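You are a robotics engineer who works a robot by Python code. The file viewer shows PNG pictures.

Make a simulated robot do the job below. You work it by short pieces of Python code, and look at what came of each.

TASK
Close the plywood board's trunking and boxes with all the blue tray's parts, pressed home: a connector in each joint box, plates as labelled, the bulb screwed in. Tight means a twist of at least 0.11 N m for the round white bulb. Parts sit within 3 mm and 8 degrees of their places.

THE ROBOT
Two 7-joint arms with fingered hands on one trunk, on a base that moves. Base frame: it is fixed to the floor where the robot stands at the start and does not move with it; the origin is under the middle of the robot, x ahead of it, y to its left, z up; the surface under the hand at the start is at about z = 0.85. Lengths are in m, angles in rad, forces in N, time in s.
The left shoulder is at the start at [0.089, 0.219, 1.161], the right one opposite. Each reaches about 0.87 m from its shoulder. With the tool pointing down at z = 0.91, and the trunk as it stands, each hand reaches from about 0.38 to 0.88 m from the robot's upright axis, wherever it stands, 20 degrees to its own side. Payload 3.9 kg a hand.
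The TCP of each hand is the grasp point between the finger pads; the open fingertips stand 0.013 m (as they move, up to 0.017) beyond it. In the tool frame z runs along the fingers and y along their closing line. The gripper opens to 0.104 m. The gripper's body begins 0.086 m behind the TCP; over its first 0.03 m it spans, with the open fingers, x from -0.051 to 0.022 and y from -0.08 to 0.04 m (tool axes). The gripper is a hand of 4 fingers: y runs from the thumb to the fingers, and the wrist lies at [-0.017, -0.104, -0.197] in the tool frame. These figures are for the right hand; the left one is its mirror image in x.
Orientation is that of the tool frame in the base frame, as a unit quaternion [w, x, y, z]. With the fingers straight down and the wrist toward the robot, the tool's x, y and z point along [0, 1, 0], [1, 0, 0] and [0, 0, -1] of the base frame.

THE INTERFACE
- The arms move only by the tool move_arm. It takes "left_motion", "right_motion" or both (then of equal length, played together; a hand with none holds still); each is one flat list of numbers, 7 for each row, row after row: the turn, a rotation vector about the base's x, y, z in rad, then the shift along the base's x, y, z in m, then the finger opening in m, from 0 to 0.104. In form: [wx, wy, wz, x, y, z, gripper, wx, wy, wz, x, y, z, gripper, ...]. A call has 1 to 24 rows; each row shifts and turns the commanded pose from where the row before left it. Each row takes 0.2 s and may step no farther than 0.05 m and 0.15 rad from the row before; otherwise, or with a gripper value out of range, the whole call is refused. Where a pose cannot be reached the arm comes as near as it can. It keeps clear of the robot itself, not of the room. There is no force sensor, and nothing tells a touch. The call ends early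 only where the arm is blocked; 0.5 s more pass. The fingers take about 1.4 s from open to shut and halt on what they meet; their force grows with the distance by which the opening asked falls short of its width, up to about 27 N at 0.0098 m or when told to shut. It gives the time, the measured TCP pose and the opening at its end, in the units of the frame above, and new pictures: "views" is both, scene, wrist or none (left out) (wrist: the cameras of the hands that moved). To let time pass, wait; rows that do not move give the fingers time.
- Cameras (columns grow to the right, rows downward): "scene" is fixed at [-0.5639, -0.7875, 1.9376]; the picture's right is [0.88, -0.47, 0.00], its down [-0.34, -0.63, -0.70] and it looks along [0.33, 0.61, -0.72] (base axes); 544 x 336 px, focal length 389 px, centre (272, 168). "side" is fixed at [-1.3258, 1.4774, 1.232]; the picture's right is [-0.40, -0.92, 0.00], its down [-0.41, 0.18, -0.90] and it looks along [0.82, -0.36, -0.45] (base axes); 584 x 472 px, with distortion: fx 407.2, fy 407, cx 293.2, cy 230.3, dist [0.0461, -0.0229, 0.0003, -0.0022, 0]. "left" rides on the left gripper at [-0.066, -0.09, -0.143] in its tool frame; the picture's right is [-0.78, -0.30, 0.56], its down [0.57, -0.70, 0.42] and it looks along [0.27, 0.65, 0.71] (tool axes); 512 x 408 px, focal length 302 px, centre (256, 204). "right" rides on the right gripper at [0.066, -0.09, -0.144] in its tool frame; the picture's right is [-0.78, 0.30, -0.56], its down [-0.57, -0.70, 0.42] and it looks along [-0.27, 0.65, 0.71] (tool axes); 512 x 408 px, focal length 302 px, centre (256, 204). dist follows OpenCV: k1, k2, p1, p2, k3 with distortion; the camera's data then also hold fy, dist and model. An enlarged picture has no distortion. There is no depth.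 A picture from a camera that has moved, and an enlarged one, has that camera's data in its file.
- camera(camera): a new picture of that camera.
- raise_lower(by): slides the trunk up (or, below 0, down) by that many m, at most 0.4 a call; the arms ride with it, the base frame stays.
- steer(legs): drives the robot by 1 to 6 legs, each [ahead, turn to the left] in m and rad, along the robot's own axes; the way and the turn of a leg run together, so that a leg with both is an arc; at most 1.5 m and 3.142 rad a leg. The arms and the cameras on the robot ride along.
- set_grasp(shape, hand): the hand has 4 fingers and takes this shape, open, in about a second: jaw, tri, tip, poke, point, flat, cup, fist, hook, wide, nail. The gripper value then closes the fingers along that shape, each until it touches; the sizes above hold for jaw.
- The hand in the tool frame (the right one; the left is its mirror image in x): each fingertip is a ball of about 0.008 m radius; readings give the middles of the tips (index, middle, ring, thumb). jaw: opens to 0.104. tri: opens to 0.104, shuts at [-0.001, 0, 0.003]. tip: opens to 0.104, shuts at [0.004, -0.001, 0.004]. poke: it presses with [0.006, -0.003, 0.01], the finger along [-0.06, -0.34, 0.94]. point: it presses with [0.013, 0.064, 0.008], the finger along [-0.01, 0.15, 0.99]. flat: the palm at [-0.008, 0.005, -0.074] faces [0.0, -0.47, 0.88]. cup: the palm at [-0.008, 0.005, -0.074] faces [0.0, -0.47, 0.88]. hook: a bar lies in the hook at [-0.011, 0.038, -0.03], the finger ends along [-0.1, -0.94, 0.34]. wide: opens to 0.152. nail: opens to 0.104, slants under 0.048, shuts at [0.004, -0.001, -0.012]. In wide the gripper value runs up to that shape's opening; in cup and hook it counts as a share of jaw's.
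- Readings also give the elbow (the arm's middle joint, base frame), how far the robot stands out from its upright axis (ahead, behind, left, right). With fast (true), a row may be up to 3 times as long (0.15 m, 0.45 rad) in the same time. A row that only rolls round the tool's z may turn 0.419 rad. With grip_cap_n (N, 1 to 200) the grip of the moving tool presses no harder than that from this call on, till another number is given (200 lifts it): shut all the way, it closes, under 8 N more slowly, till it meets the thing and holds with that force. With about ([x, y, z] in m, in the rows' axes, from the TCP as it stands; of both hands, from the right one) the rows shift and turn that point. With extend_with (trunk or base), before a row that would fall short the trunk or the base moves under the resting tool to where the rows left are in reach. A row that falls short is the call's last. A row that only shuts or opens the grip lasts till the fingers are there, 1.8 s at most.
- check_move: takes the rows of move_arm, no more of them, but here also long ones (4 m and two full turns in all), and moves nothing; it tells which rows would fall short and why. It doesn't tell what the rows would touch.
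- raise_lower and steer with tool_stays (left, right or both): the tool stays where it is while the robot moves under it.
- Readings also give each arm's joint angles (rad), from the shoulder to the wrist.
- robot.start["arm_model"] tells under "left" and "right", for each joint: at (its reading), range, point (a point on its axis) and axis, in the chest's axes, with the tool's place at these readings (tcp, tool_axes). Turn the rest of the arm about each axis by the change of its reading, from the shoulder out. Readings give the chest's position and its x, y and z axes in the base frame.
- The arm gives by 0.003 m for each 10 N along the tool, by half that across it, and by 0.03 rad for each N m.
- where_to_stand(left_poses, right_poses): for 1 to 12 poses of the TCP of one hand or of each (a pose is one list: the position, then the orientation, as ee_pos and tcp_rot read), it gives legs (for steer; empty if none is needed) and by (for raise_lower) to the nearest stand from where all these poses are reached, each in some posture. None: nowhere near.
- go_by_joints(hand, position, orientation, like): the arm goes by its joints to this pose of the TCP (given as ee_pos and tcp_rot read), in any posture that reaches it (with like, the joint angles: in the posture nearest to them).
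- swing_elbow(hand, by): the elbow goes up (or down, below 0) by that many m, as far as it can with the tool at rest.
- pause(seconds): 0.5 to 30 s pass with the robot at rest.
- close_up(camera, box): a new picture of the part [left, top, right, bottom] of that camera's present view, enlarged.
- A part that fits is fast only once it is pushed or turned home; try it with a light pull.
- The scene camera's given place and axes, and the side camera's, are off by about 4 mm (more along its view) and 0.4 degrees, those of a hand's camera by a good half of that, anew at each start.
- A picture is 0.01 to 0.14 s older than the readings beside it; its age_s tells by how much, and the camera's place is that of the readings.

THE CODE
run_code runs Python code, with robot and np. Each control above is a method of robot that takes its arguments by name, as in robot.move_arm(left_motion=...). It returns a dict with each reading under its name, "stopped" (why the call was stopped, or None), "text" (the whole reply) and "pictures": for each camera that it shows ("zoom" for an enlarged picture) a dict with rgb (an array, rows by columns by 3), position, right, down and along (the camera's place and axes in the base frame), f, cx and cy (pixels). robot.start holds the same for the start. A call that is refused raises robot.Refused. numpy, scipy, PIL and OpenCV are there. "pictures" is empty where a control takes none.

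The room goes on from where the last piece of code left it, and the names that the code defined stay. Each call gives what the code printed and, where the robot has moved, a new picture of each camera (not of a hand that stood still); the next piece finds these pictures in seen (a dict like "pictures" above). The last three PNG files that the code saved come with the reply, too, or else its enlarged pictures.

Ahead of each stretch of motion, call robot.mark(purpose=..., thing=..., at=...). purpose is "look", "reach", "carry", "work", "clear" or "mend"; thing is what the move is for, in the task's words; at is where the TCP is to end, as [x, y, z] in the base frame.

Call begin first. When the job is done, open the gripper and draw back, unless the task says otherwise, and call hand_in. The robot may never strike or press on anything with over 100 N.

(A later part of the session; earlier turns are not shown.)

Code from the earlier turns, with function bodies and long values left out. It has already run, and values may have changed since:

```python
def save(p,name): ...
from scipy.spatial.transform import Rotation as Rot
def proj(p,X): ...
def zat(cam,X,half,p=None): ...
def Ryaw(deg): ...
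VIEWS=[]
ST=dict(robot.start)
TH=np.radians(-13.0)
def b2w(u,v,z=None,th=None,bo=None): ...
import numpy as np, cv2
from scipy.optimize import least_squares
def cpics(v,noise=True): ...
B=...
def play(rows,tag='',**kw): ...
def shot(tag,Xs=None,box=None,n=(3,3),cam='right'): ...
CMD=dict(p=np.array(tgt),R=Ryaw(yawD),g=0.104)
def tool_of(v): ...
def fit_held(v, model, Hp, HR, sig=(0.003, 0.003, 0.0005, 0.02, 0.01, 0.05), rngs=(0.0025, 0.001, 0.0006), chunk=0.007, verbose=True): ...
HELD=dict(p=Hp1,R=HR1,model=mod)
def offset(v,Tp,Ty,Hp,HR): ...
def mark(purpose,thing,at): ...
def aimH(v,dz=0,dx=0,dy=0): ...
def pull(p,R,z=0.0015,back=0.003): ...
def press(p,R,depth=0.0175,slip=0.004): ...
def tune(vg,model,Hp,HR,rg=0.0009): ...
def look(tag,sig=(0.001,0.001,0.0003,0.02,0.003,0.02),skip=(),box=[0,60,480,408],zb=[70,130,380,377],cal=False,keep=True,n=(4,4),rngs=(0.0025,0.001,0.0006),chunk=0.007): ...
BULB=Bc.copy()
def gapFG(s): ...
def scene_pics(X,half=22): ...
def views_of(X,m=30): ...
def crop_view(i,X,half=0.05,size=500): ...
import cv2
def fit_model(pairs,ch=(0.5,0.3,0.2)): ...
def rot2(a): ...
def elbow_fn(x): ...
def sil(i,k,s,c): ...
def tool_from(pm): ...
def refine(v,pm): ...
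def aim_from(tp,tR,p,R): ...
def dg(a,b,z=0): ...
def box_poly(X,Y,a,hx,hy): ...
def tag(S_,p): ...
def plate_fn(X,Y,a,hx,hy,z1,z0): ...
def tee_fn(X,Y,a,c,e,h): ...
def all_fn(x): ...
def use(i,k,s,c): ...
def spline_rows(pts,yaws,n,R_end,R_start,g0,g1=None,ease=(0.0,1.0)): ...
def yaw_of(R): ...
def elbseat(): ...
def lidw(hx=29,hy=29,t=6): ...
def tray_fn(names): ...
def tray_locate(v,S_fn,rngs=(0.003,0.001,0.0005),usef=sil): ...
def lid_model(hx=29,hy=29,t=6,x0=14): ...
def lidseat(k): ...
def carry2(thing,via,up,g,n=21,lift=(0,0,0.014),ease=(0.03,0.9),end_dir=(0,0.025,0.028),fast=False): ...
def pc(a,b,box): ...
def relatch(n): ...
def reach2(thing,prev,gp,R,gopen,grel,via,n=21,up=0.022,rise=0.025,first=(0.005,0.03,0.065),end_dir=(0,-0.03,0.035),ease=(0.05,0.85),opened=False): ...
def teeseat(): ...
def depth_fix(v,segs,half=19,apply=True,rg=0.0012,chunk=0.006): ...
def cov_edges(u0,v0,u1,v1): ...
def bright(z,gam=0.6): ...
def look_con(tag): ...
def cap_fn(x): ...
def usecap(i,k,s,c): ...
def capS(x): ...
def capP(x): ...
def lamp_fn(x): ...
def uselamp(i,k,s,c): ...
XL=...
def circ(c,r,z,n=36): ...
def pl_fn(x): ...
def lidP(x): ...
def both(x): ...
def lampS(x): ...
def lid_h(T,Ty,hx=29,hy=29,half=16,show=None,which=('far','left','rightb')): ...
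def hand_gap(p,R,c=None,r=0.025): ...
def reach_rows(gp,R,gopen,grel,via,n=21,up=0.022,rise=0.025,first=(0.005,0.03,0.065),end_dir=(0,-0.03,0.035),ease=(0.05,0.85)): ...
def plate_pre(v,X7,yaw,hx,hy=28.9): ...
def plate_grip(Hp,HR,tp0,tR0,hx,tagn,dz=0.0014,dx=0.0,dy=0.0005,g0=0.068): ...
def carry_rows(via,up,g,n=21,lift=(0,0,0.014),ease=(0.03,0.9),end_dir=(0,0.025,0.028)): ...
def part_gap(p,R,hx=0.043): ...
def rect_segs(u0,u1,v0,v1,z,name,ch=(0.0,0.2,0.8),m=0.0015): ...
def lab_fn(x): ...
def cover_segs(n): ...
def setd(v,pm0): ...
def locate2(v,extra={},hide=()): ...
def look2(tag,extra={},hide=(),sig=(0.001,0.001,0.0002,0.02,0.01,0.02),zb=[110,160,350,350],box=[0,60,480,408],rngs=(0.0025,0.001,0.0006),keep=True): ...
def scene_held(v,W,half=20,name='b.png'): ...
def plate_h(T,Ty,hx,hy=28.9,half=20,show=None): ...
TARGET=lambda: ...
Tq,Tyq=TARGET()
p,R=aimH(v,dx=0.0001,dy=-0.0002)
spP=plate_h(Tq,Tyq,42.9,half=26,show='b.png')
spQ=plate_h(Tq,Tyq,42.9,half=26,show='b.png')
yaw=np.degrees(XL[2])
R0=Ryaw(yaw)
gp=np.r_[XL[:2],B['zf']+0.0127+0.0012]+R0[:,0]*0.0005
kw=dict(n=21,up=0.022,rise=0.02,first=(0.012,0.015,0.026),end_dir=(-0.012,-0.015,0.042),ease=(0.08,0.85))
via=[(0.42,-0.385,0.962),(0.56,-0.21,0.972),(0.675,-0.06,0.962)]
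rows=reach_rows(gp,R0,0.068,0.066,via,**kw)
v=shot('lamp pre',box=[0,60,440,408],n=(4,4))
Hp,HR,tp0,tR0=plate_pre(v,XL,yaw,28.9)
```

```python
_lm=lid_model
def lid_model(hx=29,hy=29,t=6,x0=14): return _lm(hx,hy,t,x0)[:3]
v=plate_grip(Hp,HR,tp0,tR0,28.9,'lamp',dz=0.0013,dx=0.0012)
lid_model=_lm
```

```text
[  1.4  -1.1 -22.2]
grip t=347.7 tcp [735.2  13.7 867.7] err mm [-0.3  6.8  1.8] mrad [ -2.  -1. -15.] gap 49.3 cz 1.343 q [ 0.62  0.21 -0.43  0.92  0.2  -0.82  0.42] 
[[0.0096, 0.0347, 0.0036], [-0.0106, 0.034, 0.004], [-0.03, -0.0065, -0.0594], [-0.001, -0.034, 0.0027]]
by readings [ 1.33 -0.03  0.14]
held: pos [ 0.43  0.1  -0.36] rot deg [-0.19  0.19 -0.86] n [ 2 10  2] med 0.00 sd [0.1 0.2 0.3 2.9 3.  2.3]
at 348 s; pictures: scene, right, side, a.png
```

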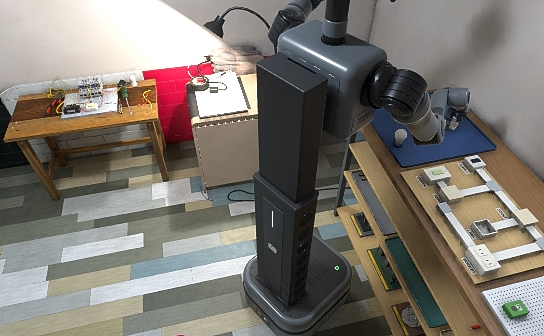

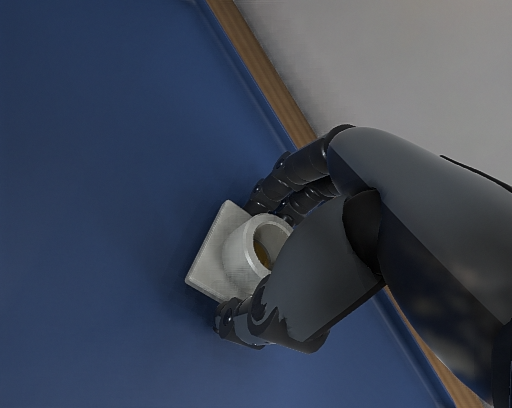

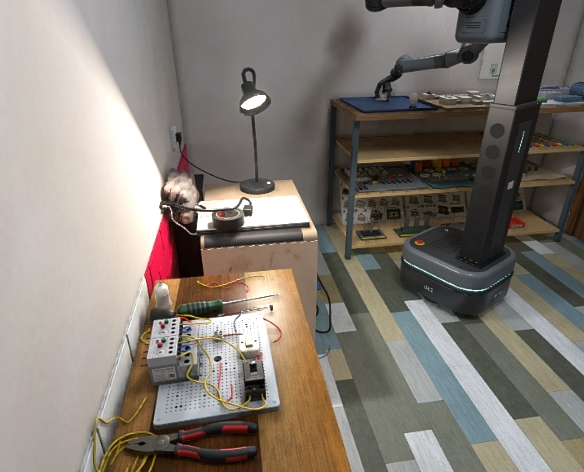

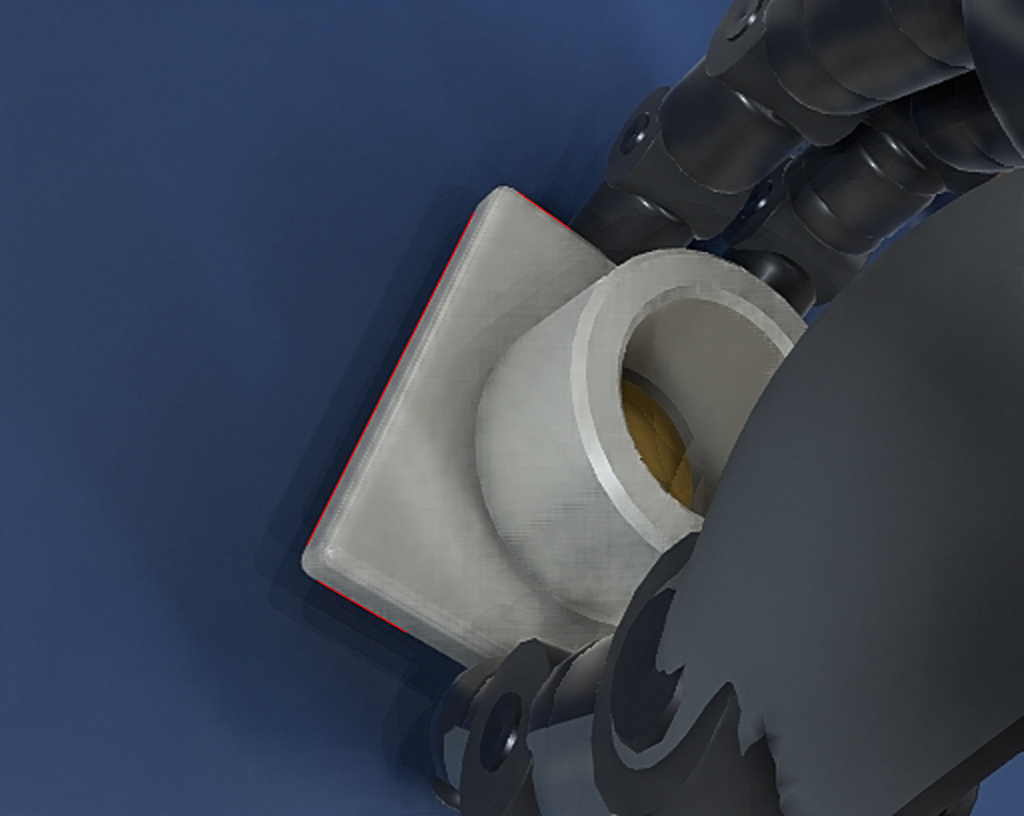

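```python
def arc_segs(r,z,angs,inward=True,kind='any'):
    out=[]
    for a0 in angs:
        a=np.radians([a0-8,a0+8]); m=np.radians(a0); n=(-np.cos(m),-np.sin(m),0) if inward else (np.cos(m),np.sin(m),0)
        out.append(((r*np.cos(a[0]),r*np.sin(a[0]),z),(r*np.cos(a[1]),r*np.sin(a[1]),z),n,kind,0,0))
    return fit_model(out,ch=(0.2,0.3,0.5))
M=HELD['model']+fit_model([((12,28.8,0.35),(17,28.8,0.35),(0,-1,0),'any',0,0)],ch=(0.5,0.4,0.1))+arc_segs(14.6,-23.3,(-50,-30,-10,10,30),inward=False)+arc_segs(19.7,-22.5,(50,70,90,110))
M=tune(v,M,HELD['p'],HELD['R'],rg=0.0015); HELD['model']=M
TARGET=lambda:(b2w(B['uL'],B['vJ2'],B['zb']+0.0068),np.degrees(TH)); print(TARGET())
WOFF=np.array([0.0,0.0078,0.0015]); HELD['p']=HELD['p']+[0,-0.0005,0]
via=[(0.722,-0.002,0.92),(0.64,-0.125,0.962),(0.50,-0.32,0.96)]; kw=dict(n=20,ease=(0.08,0.9),end_dir=(0.018,0.025,0.02))
carry2('lamp-holder plate',via,0.017,CMD['g'],**kw)
v=look('lamp hover',chunk=0.005,sig=(0.001,0.001,0.0003,0.03,0.02,0.02),zb=[110,160,350,350]); scene_held(v,lidw(28.9,28.9),half=18)
```

```text
edge offsets [np.float64(-0.01), np.float64(0.0), np.float64(-0.01), np.float64(0.04), np.float64(-1.21), np.float64(-1.16), np.float64(-1.09), np.float64(-0.14), np.float64(0.35), np.float64(-0.89), np.float64(-1.18), np.float64(-1.48), None]
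(array([ 0.40782833, -0.44681548,  0.89640575]), np.float64(-13.326330347435821))
step 0.0303 turn 0.035
hover t=352.8 tcp [ 408.4 -446.8  913.7] err mm [0.3 8.3 2.2] mrad [ 3.  4. -9.] gap 50.6 cz 1.343 q [-0.76  0.42  0.38  2.13  0.46 -0.89  0.3 ] 
[[0.0096, 0.0347, 0.0036], [-0.0106, 0.034, 0.004], [-0.0297, -0.0051, -0.0648], [-0.0011, -0.0348, 0.0021]]
located with 28 edges, view noise [-0.1 -0.2 -0.6 -1.   0.7 -1.2]
held: pos [ 0.52 -0.9  -0.3 ] rot deg [-0.08  0.21 -0.63] n [ 2 10  2  1  1  1  1  1  1  1  1  1] med 0.01 sd [0.1 0.1 0.2 2.6 2.5 2.4]
part - seat (x along, y across, up) mm [ 0.91 -0.65 16.23] turn deg [ 0.25  0.09 -0.74]  tool-cmd [0.  8.6 0.8] [ 1.9  2.2 -8.9]
at 353 s; pictures: scene, right, side, a.png, b.png
```

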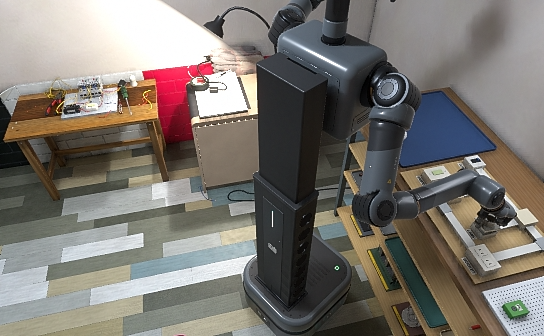

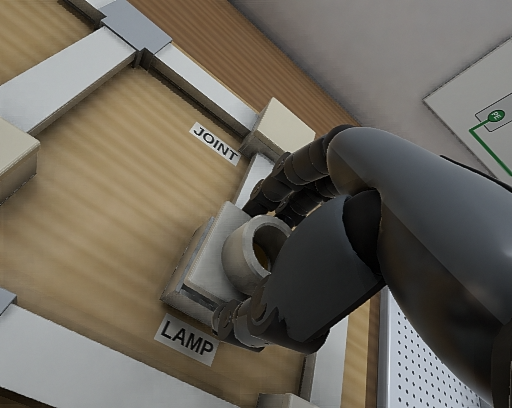

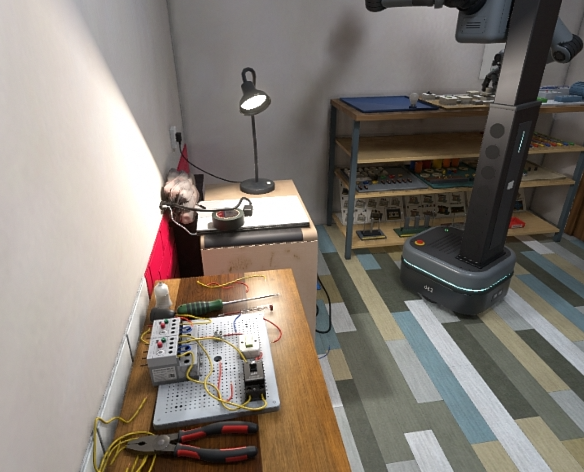

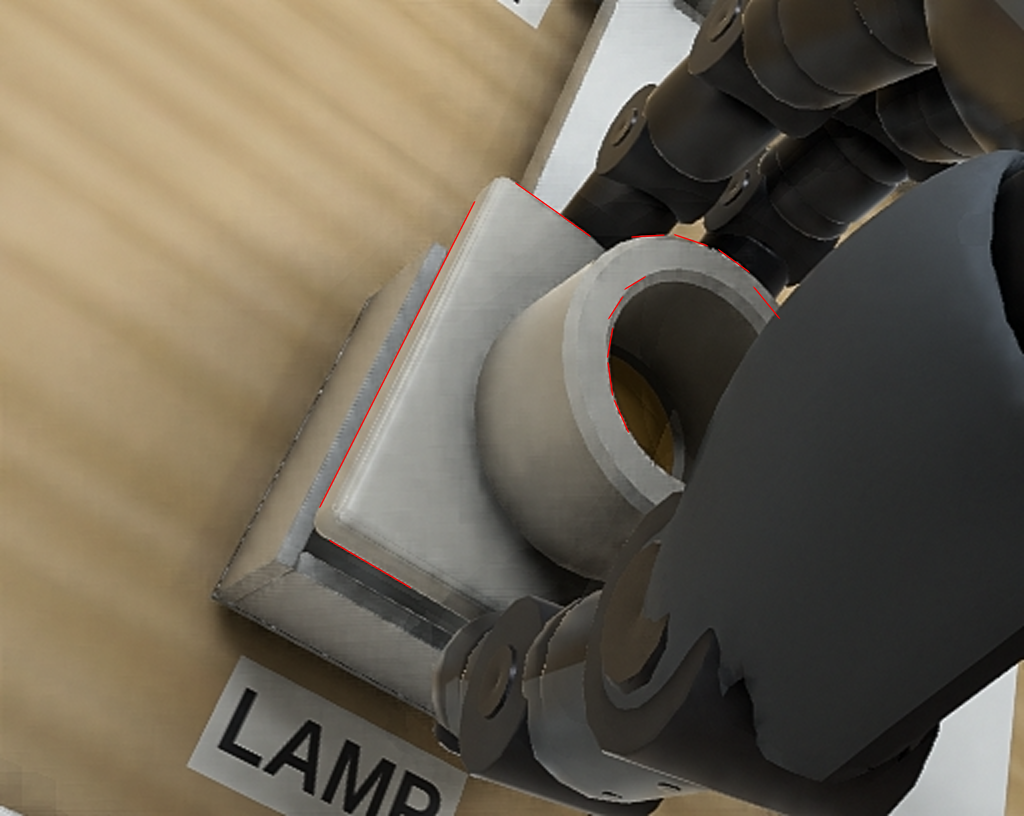

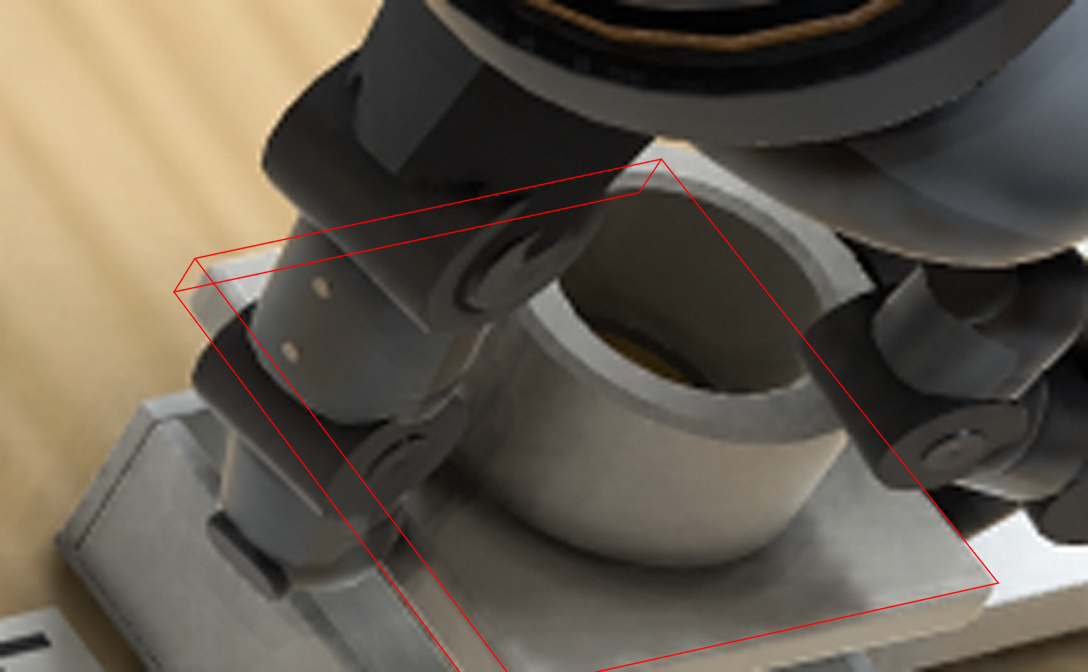

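```python
p,R=aimH(v,dx=0.0012); g=CMD['g']
play([(p+[0,0,0.0125],R,g),(p+[0,0,0.008],R,g)],'low')
v=look('lamp low',chunk=0.005,sig=(0.001,0.001,0.0002,0.02,0.01,0.02),zb=[110,160,350,350])
v2=dict(v); locate2(v2,dict(cover_segs('H'),**cover_segs('A'),**cover_segs('D'))); offset(v2,*TARGET()[:2],HELD['p'],HELD['R'])
```

```text
low t=353.5 tcp [ 409.4 -448.3  903.7] err mm [0.6 6.7 0.4] mrad [  1.  -1. -13.] gap 50.7 cz 1.343 q [-0.76  0.41  0.37  2.1   0.45 -0.86  0.28] 
located with 31 edges, view noise [-0.9 -0.3 -0.  -2.4  2.  -0.3]
held: pos [ 0.94 -0.91 -0.29] rot deg [-0.09  0.25  0.06] n [ 2 10  2  1  1  1  1  1  1  1  1  1] med 0.01 sd [0.  0.1 0.2 2.6 2.4 2.3]
part - seat (x along, y across, up) mm [ 1.03 -0.13  8.14] turn deg [-0.23 -0.12 -1.  ]  tool-cmd [-0.2  8.1  0.9] [ -1.8  -0.9 -14.2]
located {'lamp': 10, 'j2': 14, 'H': 15, 'A': 15, 'D': 14} [-0.4  0.2  0.2 -1.2 -0.7  1.8]
part - seat (x along, y across, up) mm [ 0.83 -0.11  7.89] turn deg [-0.23  0.09 -0.98]  tool-cmd [-0.3  7.9  0.7] [  1.7  -1.7 -13.8]
at 354 s; pictures: scene, right, side, a.png
```

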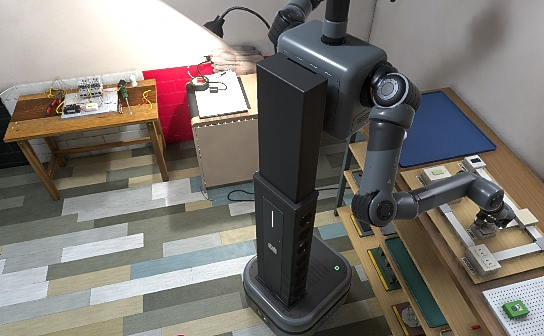

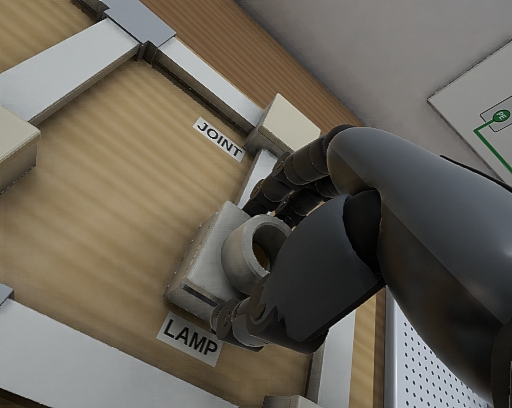

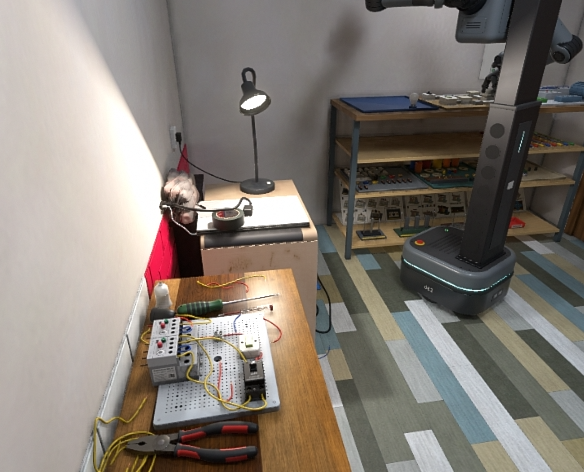

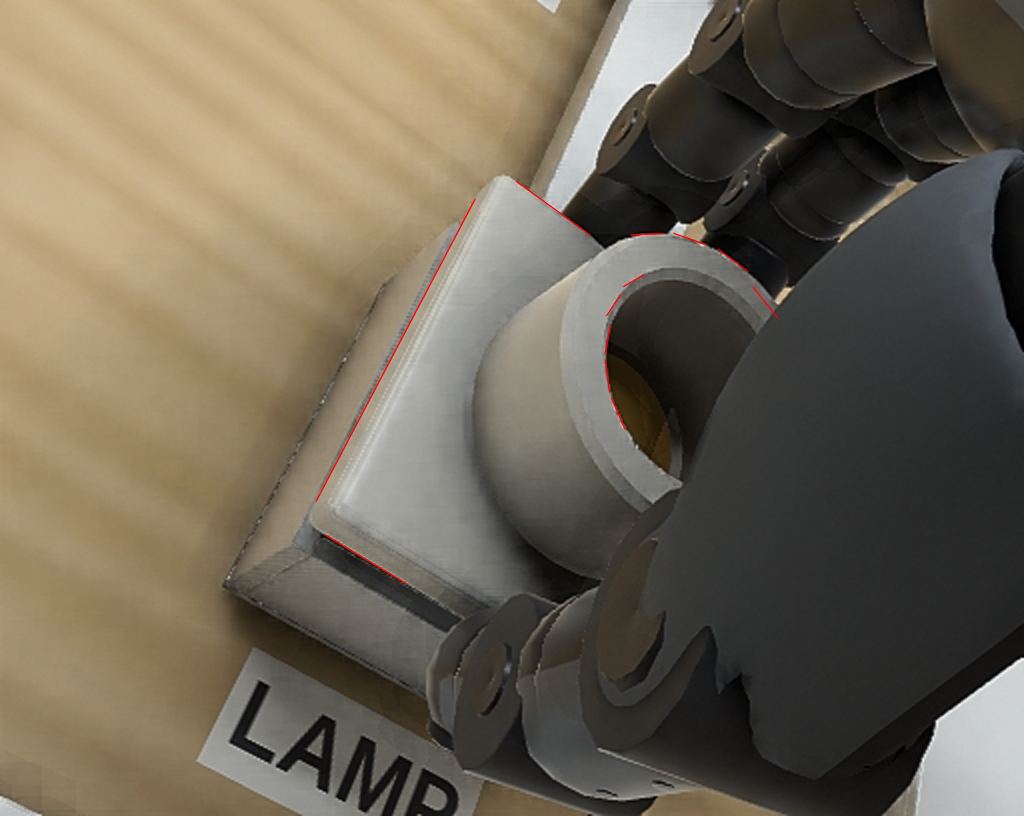

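```python
p,R=aimH(v2,dx=0.0); g=CMD['g']
play([(p+[0,0,z],R,g) for z in (0.0075,0.0068,0.005,0.0033)],'in')
v=look('lamp in',chunk=0.005,sig=(0.001,0.001,0.0004,0.03,0.03,0.02),zb=[110,160,350,350]); print(ST['right_fingertips'])
```

```text
in t=354.6 tcp [ 407.9 -448.9  901.3] err mm [-0.9  6.9  2.6] mrad [  6.   4. -13.] gap 50.7 cz 1.343 q [-0.76  0.42  0.36  2.09  0.47 -0.86  0.26] 
located with 36 edges, view noise [-0.3 -1.1  0.2 -2.8  2.8 -0.8]
held: pos [-0.43 -0.83 -0.84] rot deg [-0.42 -2.89  0.71] n [ 2 10  2  1  1  1  1  1  1  1  1  1  1] med 0.10 sd [0.1 0.2 0.2 3.2 2.9 2.8]
part - seat (x along, y across, up) mm [-0.52  0.12  4.62] turn deg [-0.08 -3.07 -0.59]  tool-cmd [-0.   8.7  1.5] [  3.9   2.3 -13.1]
[[0.0096, 0.0347, 0.0036], [-0.0106, 0.034, 0.004], [-0.0297, -0.0051, -0.0648], [0.0, -0.0353, 0.0035]]
at 355 s; pictures: scene, right, side, a.png
```

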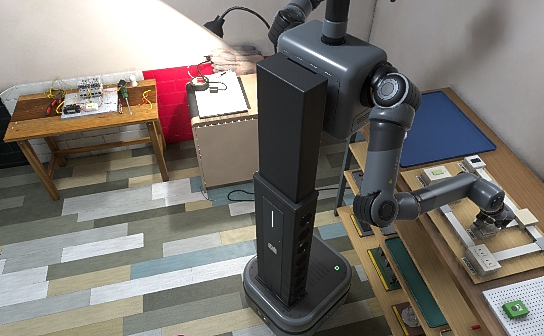

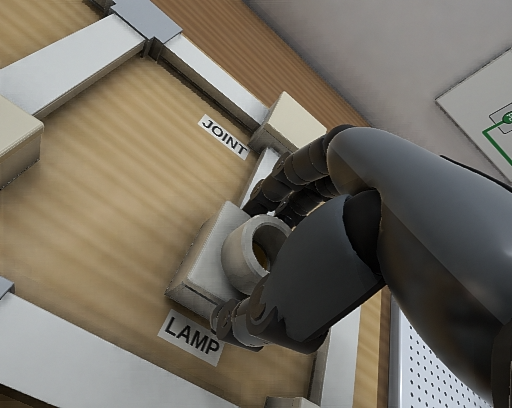

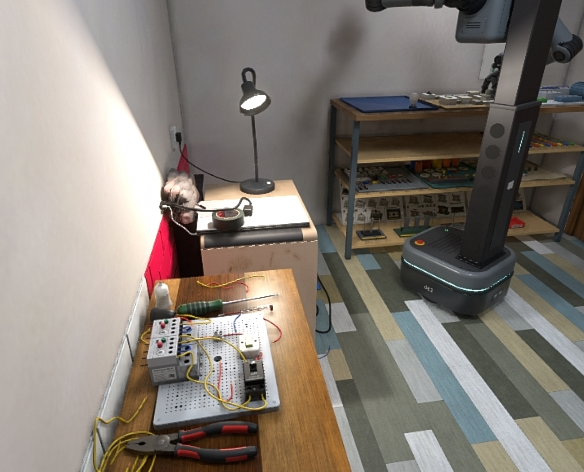

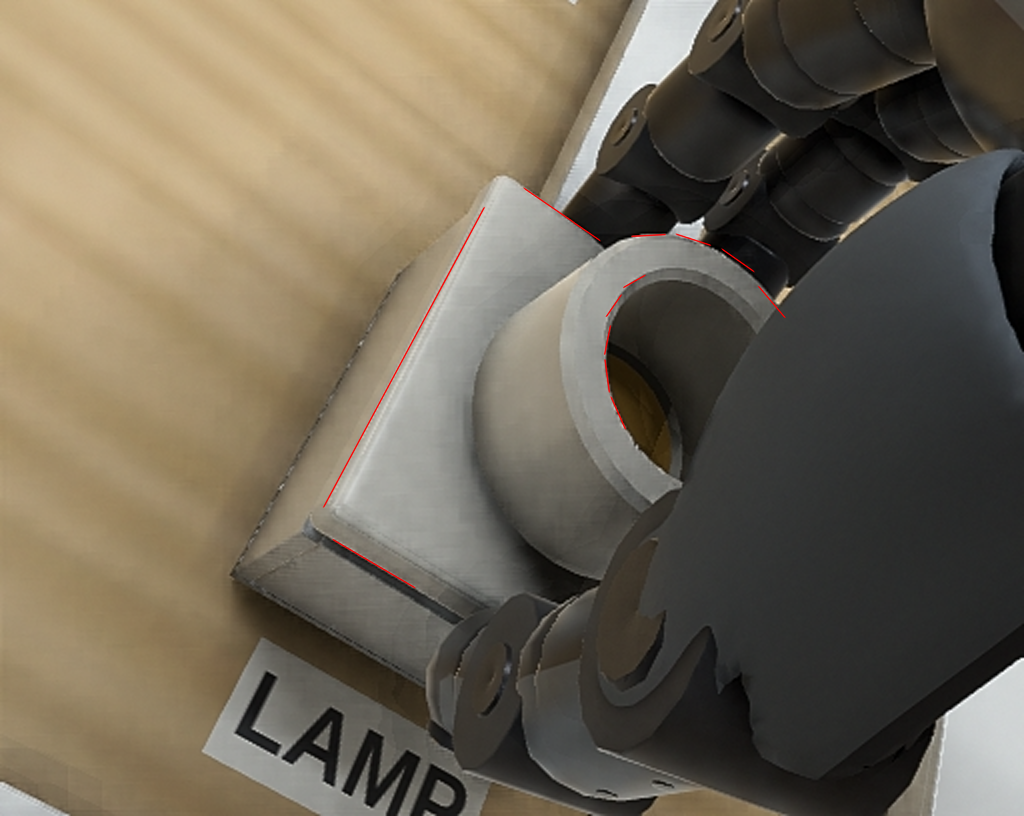

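```python
HELD['model']=[s for i,s in enumerate(HELD['model']) if i!=1]
Hp=np.array([0.94,-0.91,-0.29])*1e-3; HR=Rot.from_rotvec(np.radians([-0.09,0.25,0.06])).as_matrix()
Hp,HR=fit_held(v,HELD['model'],Hp,HR,sig=(0.001,0.001,0.0003,0.01,0.005,0.005),rngs=(0.001,0.0006),chunk=0.005); HELD.update(p=Hp,R=HR)
pp,RR=offset(v,*TARGET()[:2],Hp,HR); Tq,Tyq=TARGET()
if pp[2]-Tq[2]<0.0048:
    p,R=aimH(v,dx=0.0002); mark('work','lamp-holder plate',p); press(p,R,depth=0.017,slip=0.004)
    spP=plate_h(Tq,Tyq,28.9,half=18,show='b.png')
    v=look('lamp press',chunk=0.005,sig=(0.001,0.001,0.002,0.01,0.005,0.005),zb=[110,160,350,350]); print(ST['right_fingertips']); print('tool-seat',np.round((tool_of(v)[0]-Tq)*1e3,1))
```

```text
held: pos [ 0.93 -0.93 -0.27] rot deg [-0.12  0.29  0.07] n [2 2 1 1 1 1 1 1 1 1 1] med 0.00 sd [0.2 0.2 0.2 2.8 4.5 4.2]
part - seat (x along, y across, up) mm [0.84 0.01 4.05] turn deg [0.23 0.11 0.04]  tool-cmd [-0.   8.7  1.5] [  3.9   2.3 -13.1]
press t=355.9 tcp [ 409.7 -450.2  891.2] err mm [ 1.1  6.2 13.5] mrad [ -2. -22. -11.] gap 51.5 cz 1.343 q [-0.75  0.4   0.35  2.05  0.45 -0.8   0.25] 
{'+yt': [1.0, 1.8, 2.0], '-yb': [0.4, 0.0, 0.7, 0.3], '+xt': [0.7, 4.2, 3.5], '-xb': [-0.6]}
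located with 34 edges, view noise [-1.2 -1.2 -0.1 -2.8  1.3 -0.5]
held: pos [ 0.59 -1.49 -6.23] rot deg [ 1.1   0.33 -0.06] n [2 2 1 1 1 1 1 1 1 1 1] med 0.02 sd [0.2 0.2 0.3 3.  4.5 4.6]
part - seat (x along, y across, up) mm [ 0.55 -0.34  1.05] turn deg [-0.24 -0.12  0.17]  tool-cmd [ 0.5  9.2 13.6] [ -4.4 -21.8 -12.2]
[[0.0098, 0.0336, 0.0038], [-0.011, 0.0329, 0.0024], [-0.0297, -0.0051, -0.0648], [0.0002, -0.0364, 0.003]]
tool-seat [ 1.2 -0.4 -5.1]
at 356 s; pictures: scene, right, left, side, b.png, a.png
```

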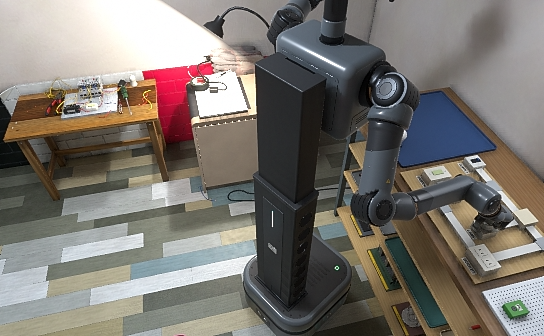

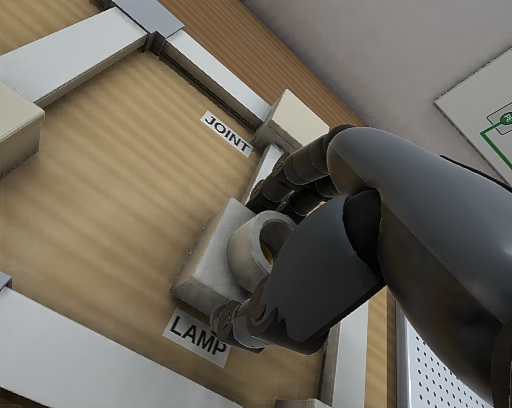

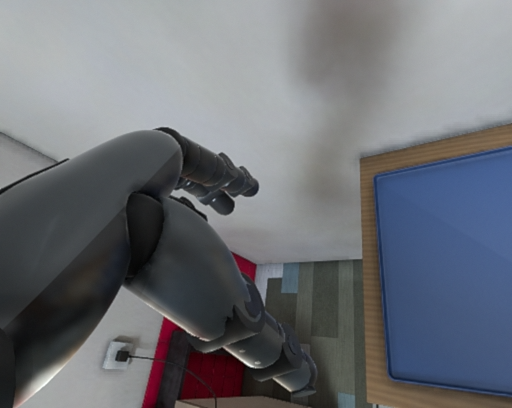

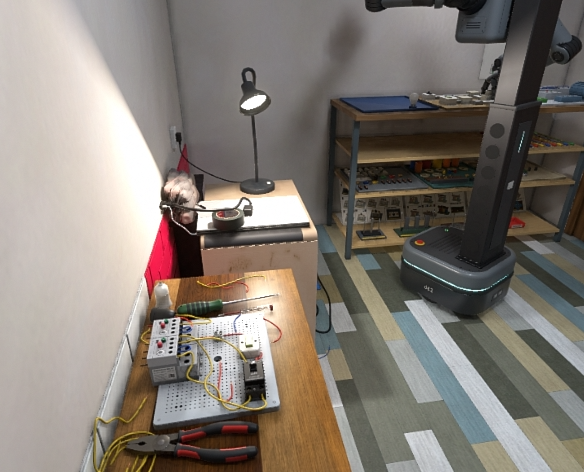

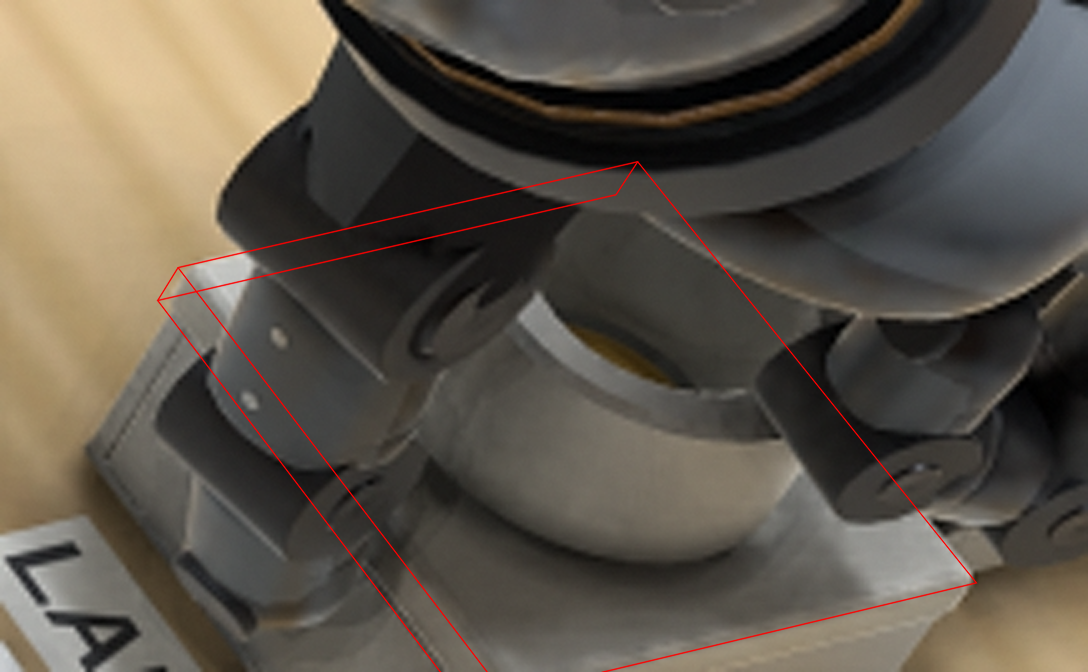

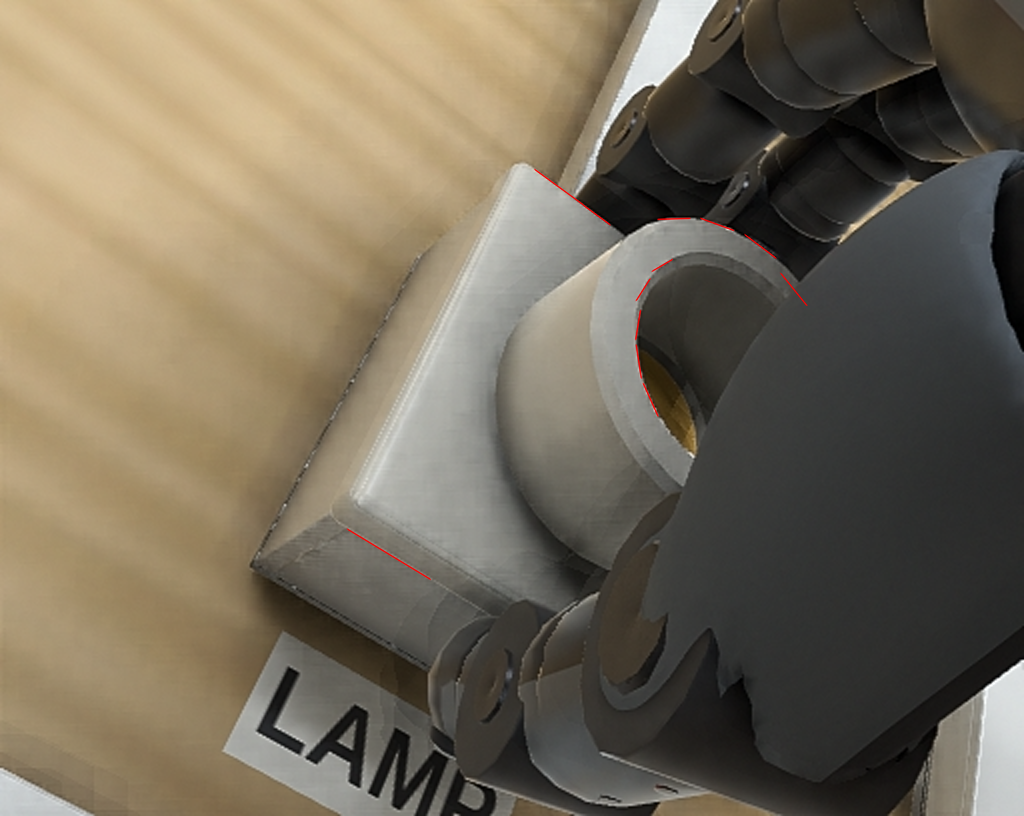

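```python
pull(p,R,-0.001,back=0.0025)
spQ=plate_h(Tq,Tyq,28.9,half=18,show='b.png')
print(pc(spP,spQ,[480,340,740,600]))
v=look('lamp pull',chunk=0.005,sig=(0.001,0.001,0.002,0.01,0.005,0.005),zb=[110,160,350,350]); print(ST['right_fingertips']); print('tool-seat',np.round((tool_of(v)[0]-Tq)*1e3,1))
```

```text
pull t=356.8 tcp [ 408.  -450.   894.3] err mm [-0.6  6.4  0.6] mrad [  2.  -6. -10.] gap 50.5 cz 1.342 q [-0.76  0.41  0.35  2.08  0.46 -0.82  0.26] 
{'+yt': [-0.9, 0.9], '-yb': [0.5, -0.1, 0.8], '+xt': [0.8, -1.1], '-xb': [-0.7]}
(array([1.2, 1. ]), 0.83)
located with 33 edges, view noise [-1.2  0.4  0.1 -2.5  3.1 -0.2]
held: pos [ 0.91 -0.93 -4.12] rot deg [0.23 0.41 0.07] n [2 2 1 0 1 1 1 1 1 1 1] med 0.02 sd [0.2 0.2 0.3 3.3 4.5 4.6]
part - seat (x along, y across, up) mm [ 0.59 -0.41  1.17] turn deg [-0.07 -0.05  0.15]  tool-cmd [-0.3  9.2 -0.2] [ -0.7  -4.  -10.5]
[[0.0101, 0.0339, 0.0046], [-0.011, 0.035, 0.0044], [-0.0297, -0.0051, -0.0648], [0.0005, -0.0337, 0.0032]]
tool-seat [ 0.4 -0.5 -2.9]
at 357 s; pictures: scene, left, side, b.png, a.png
```

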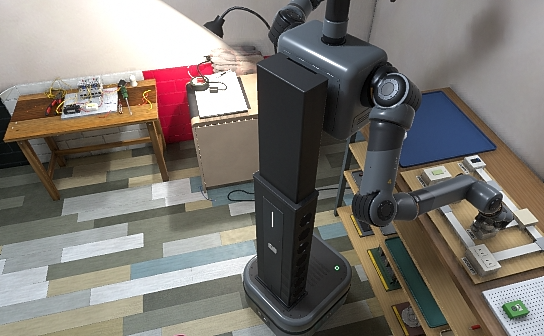

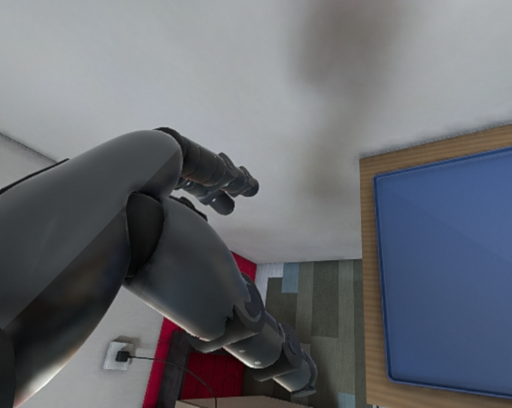

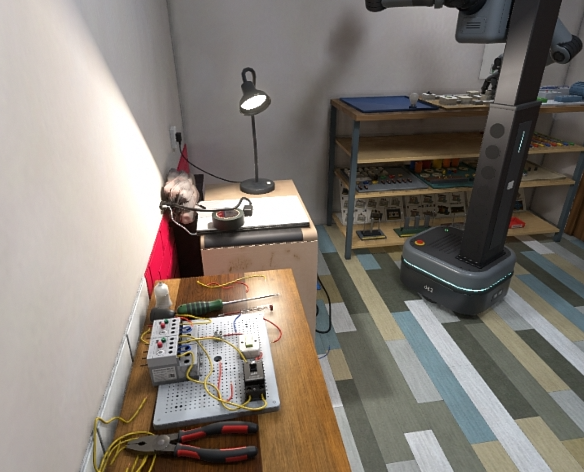

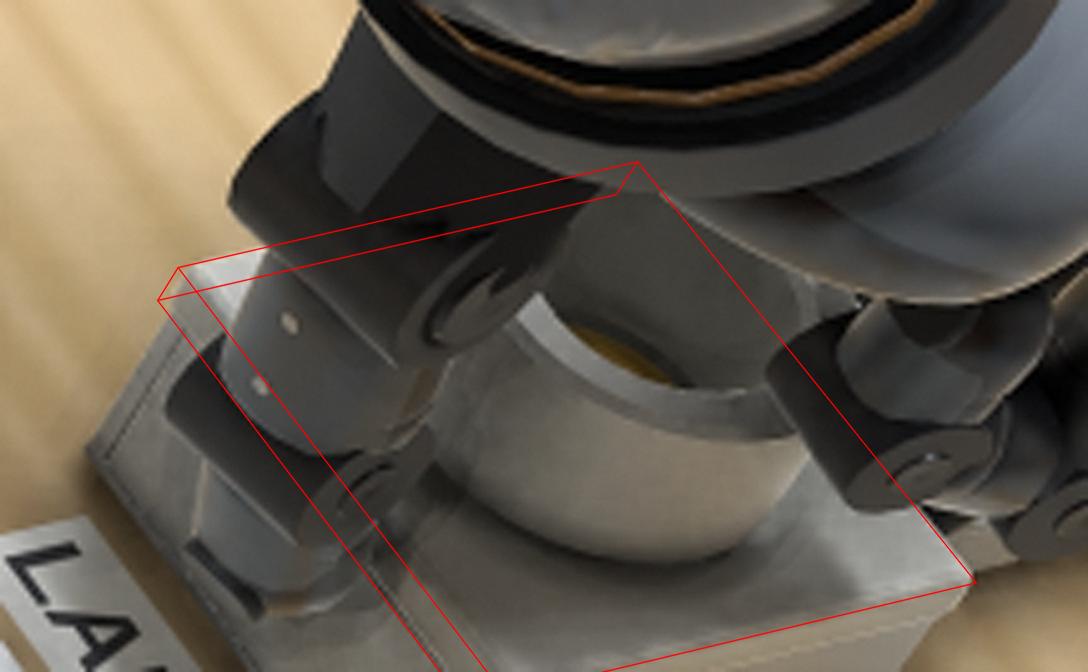

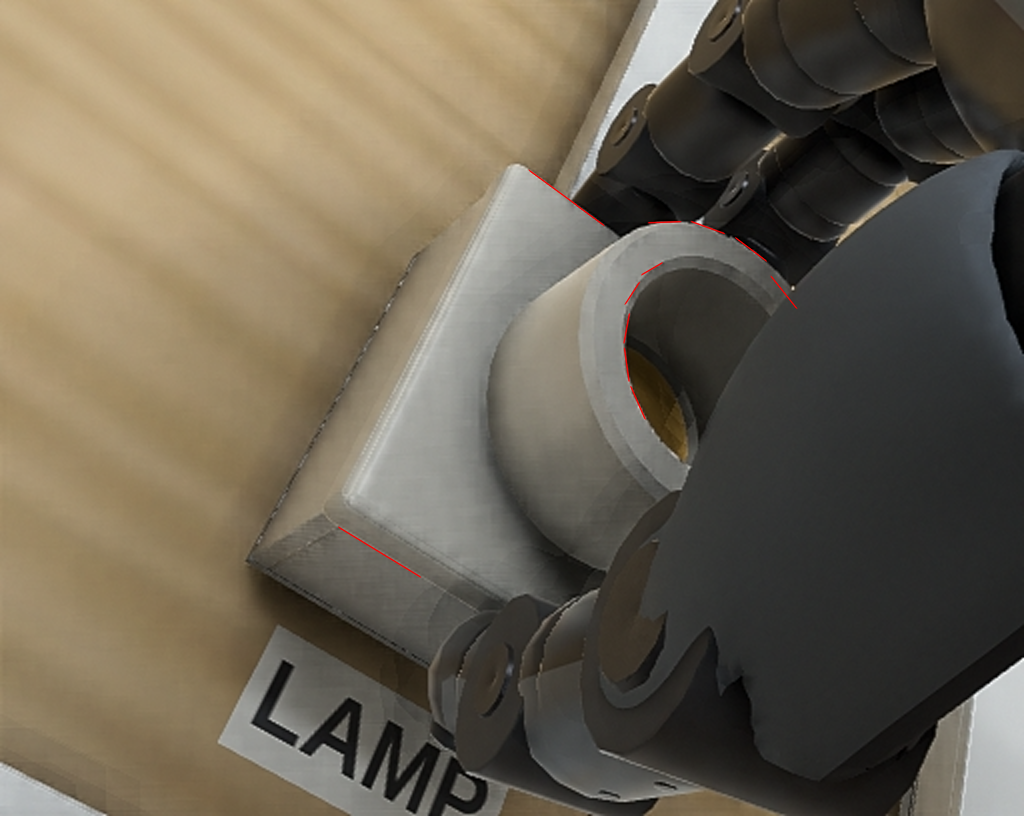

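```python
Xb=BULB-[0,0,0.012]
vw=views_of(BULB); print([(round(float(o[0]),1),o[1],o[3]) for o in vw[:20]])
ids=[119,120,149,151]
cr=[crop_view(i,Xb,0.05,400) for i in ids]
ims=[c['rgb'] for c in cr]
sc=scene_pics(Xb,16)[0]; sd=zat('side',Xb,14)
im2=[cv2.resize(sc['rgb'],(800,494)),cv2.resize(sd['rgb'],(800,int(800*sd['rgb'].shape[0]/sd['rgb'].shape[1])))[76:570]]
save(np.concatenate([np.concatenate(ims,1),np.concatenate(im2,1)],0),'a.png')
```

```text
[(9.9, 66, 'G grip'), (8.9, 57, 'G pre'), (8.6, 65, 'G pre'), (5.9, 119, 'bulb from H'), (5.7, 120, 'H grip'), (5.3, 118, 'H pre'), (3.5, 152, 'switch press'), (3.5, 153, 'switch pull'), (3.5, 151, 'switch in'), (3.4, 150, 'switch low'), (3.3, 149, 'switch hover'), (1.8, 7, 'h48'), (1.5, 3, 'up')]
at 357 s; pictures: a.png
```

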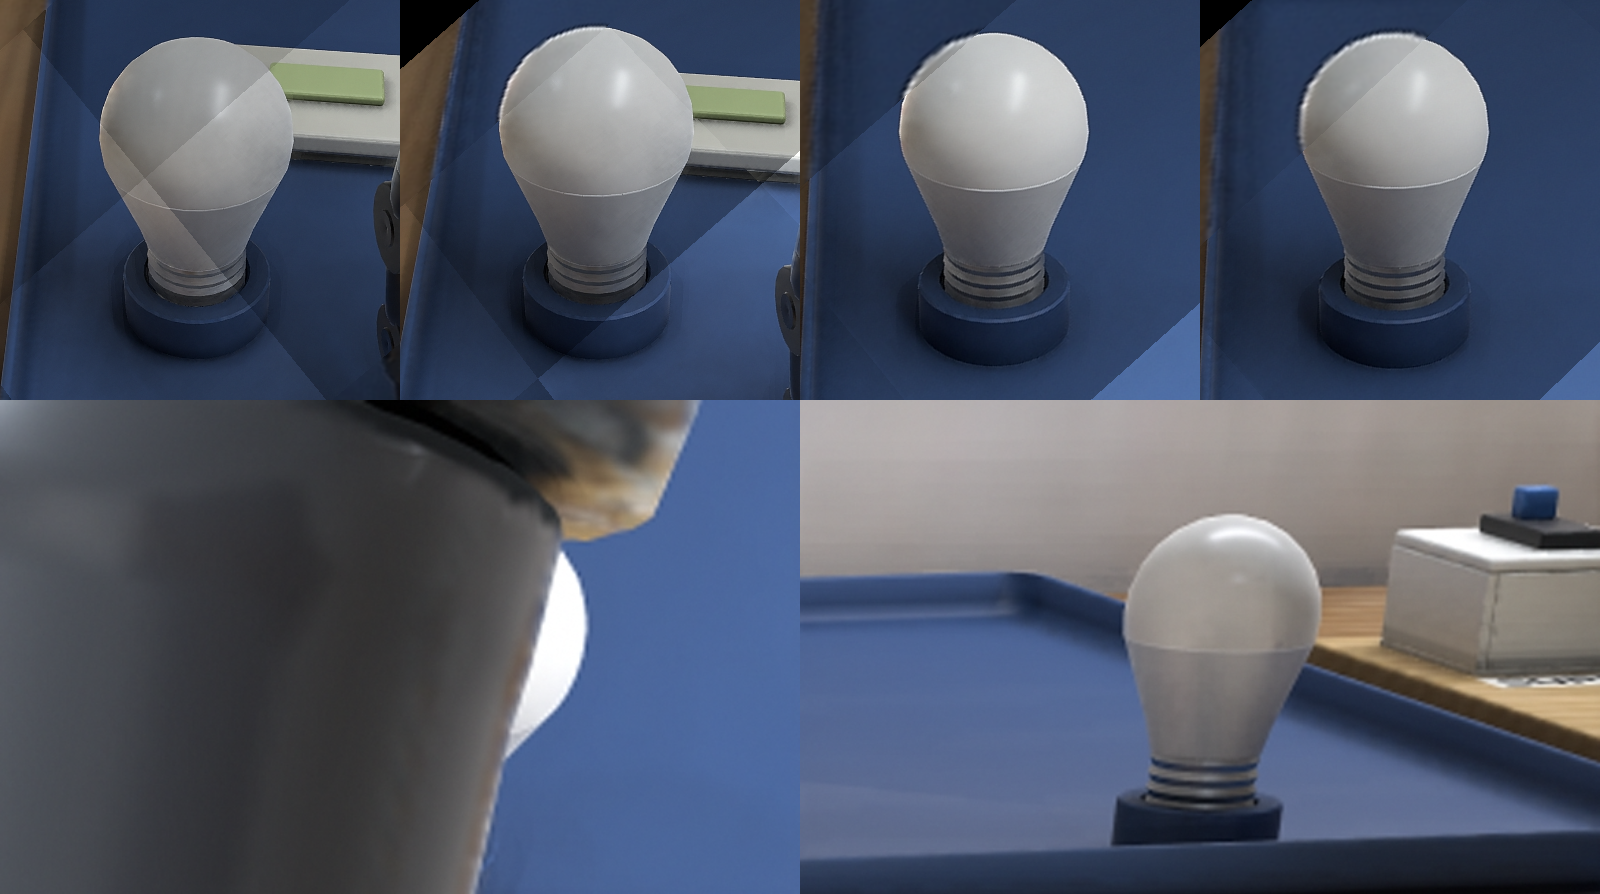

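```python
from scipy.ndimage import map_coordinates, gaussian_filter1d
def bestpic(ps,X,m=12):
    for q in sorted(ps,key=lambda q:-q['f']):
        u=proj(q,X[None])[0]; h,w=q['rgb'].shape[:2]
        if m<u[0]<w-m and m<u[1]<h-m: return q
def edge_ray(ps,X,n,rg,ch=(0.7,0.3,-0.3),thr=12,signed=True):
    # search along n (outward) through X for the strongest fall of the channel mix
    q=bestpic(ps,X)
    if q is None: return None
    t=np.linspace(-rg,rg,81); U=proj(q,X+t[:,None]*n)-0.5; h,w=q['rgb'].shape[:2]
    if U.min()<1 or U[:,0].max()>w-2 or U[:,1].max()>h-2: return None
    if '_f' not in q: q['_f']=q['rgb'].astype(np.float32)
    val=sum(c*map_coordinates(q['_f'][...,i],[U[:,1],U[:,0]],order=1) for i,c in enumerate(ch))
    pxs=np.linalg.norm(U[-1]-U[0])/80; d=-gaussian_filter1d(val,max(1,0.9/pxs),order=1)/pxs
    if not signed: d=abs(d)
    k=np.argmax(d[2:-2])+2
    if d[k]<thr/4: return None
    dk=0.5*(d[k-1]-d[k+1])/(d[k-1]-2*d[k]+d[k+1]-1e-9); Y=X+(t[k]+dk*(t[1]-t[0]))*n; r=Y-q['position']
    return q['position'],r/np.linalg.norm(r),Y
def sphere_pts(ps,c,r,axis,rg,angs=range(-95,96,8),**kw):
    o=ps[0]['position']; a=c-o; D=np.linalg.norm(a); a/=D; up=axis-a*(axis@a); up/=np.linalg.norm(up); sd=np.cross(a,up); out=[]
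    for t in np.radians(list(angs)):
        e=up*np.cos(t)+sd*np.sin(t); n=e*np.sqrt(1-(r/D)**2)-a*r/D; k=edge_ray(ps,c+n*r,n,rg,**kw)
        if k: out.append(k)
    return out
def rdist(o,d,c): w=c-o; return np.linalg.norm(w-d*(w@d))
def cyl_pts(ps,c,r,axis,hs,rg,**kw):
    o=ps[0]['position']; out=[]
    for h in hs:
        X=c+axis*h; a=X-o; a-=axis*(a@axis); D=np.linalg.norm(a); a/=D; sd=np.cross(a,axis)
        for s in(1,-1):
            n=s*sd*np.sqrt(1-(r/D)**2)-a*r/D; k=edge_ray(ps,X+n*r,n,rg,**kw)
            if k: out.append(k+(h,s))
    return out
def adist(o,d,c,axis): m=np.cross(d,axis); m/=np.linalg.norm(m); return (o-c)@m
Z=np.array([0,0,1.]); c=BULB.copy(); r=0.0235
for i in (118,119,120,149,150,151,152,153,57,65,66):
    ps=cpics(VIEWS[i]); cc=c.copy(); rr=r
    for rg in (0.004,0.0012):
        E=sphere_pts(ps,cc,rr,Z,rg)
        if len(E)<5: break
        a=(cc-ps[0]['position']); a/=np.linalg.norm(a)
        s=least_squares(lambda x:np.r_[[(rdist(e[0],e[1],cc+x[:3])-rr-x[3])/1e-4 for e in E],x[:3]@a/1e-5],np.zeros(4),loss='soft_l1',x_scale=1e-3); cc=cc+s.x[:3]; rr+=s.x[3]
    print(i,len(E),np.round(cc*1e3,1),round(rr*1e3,2),'med',round(np.median(abs(s.fun[:-1]))*.1,3),np.round(a,2))
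```

```text
118 22 [453.6  26.6 908.9] 23.31 med 0.049 [ 0.25  0.79 -0.56]
119 20 [453.6  26.6 908.9] 23.3 med 0.041 [ 0.25  0.79 -0.56]
120 24 [453.6  27.  910.6] 23.44 med 0.058 [ 0.25  0.84 -0.47]
149 24 [452.9  26.4 910.1] 23.18 med 0.027 [ 0.29  0.86 -0.43]
150 24 [452.8  26.1 909.8] 23.21 med 0.045 [ 0.29  0.86 -0.41]
151 24 [452.8  26.  910. ] 23.15 med 0.034 [ 0.29  0.87 -0.4 ]
152 24 [452.7  25.7 909.7] 23.26 med 0.065 [ 0.3   0.88 -0.37]
153 24 [452.9  25.9 910. ] 23.21 med 0.044 [ 0.3   0.88 -0.38]
57 23 [454.4  22.  904.3] 24.19 med 0.027 [ 0.29 -0.21 -0.93]
65 22 [455.6  22.7 904.6] 24.25 med 0.049 [ 0.37 -0.11 -0.92]
66 22 [455.7  21.2 905.2] 24.24 med 0.039 [ 0.43 -0.21 -0.88]
at 357 s; pictures: none, as the robot has not moved
```

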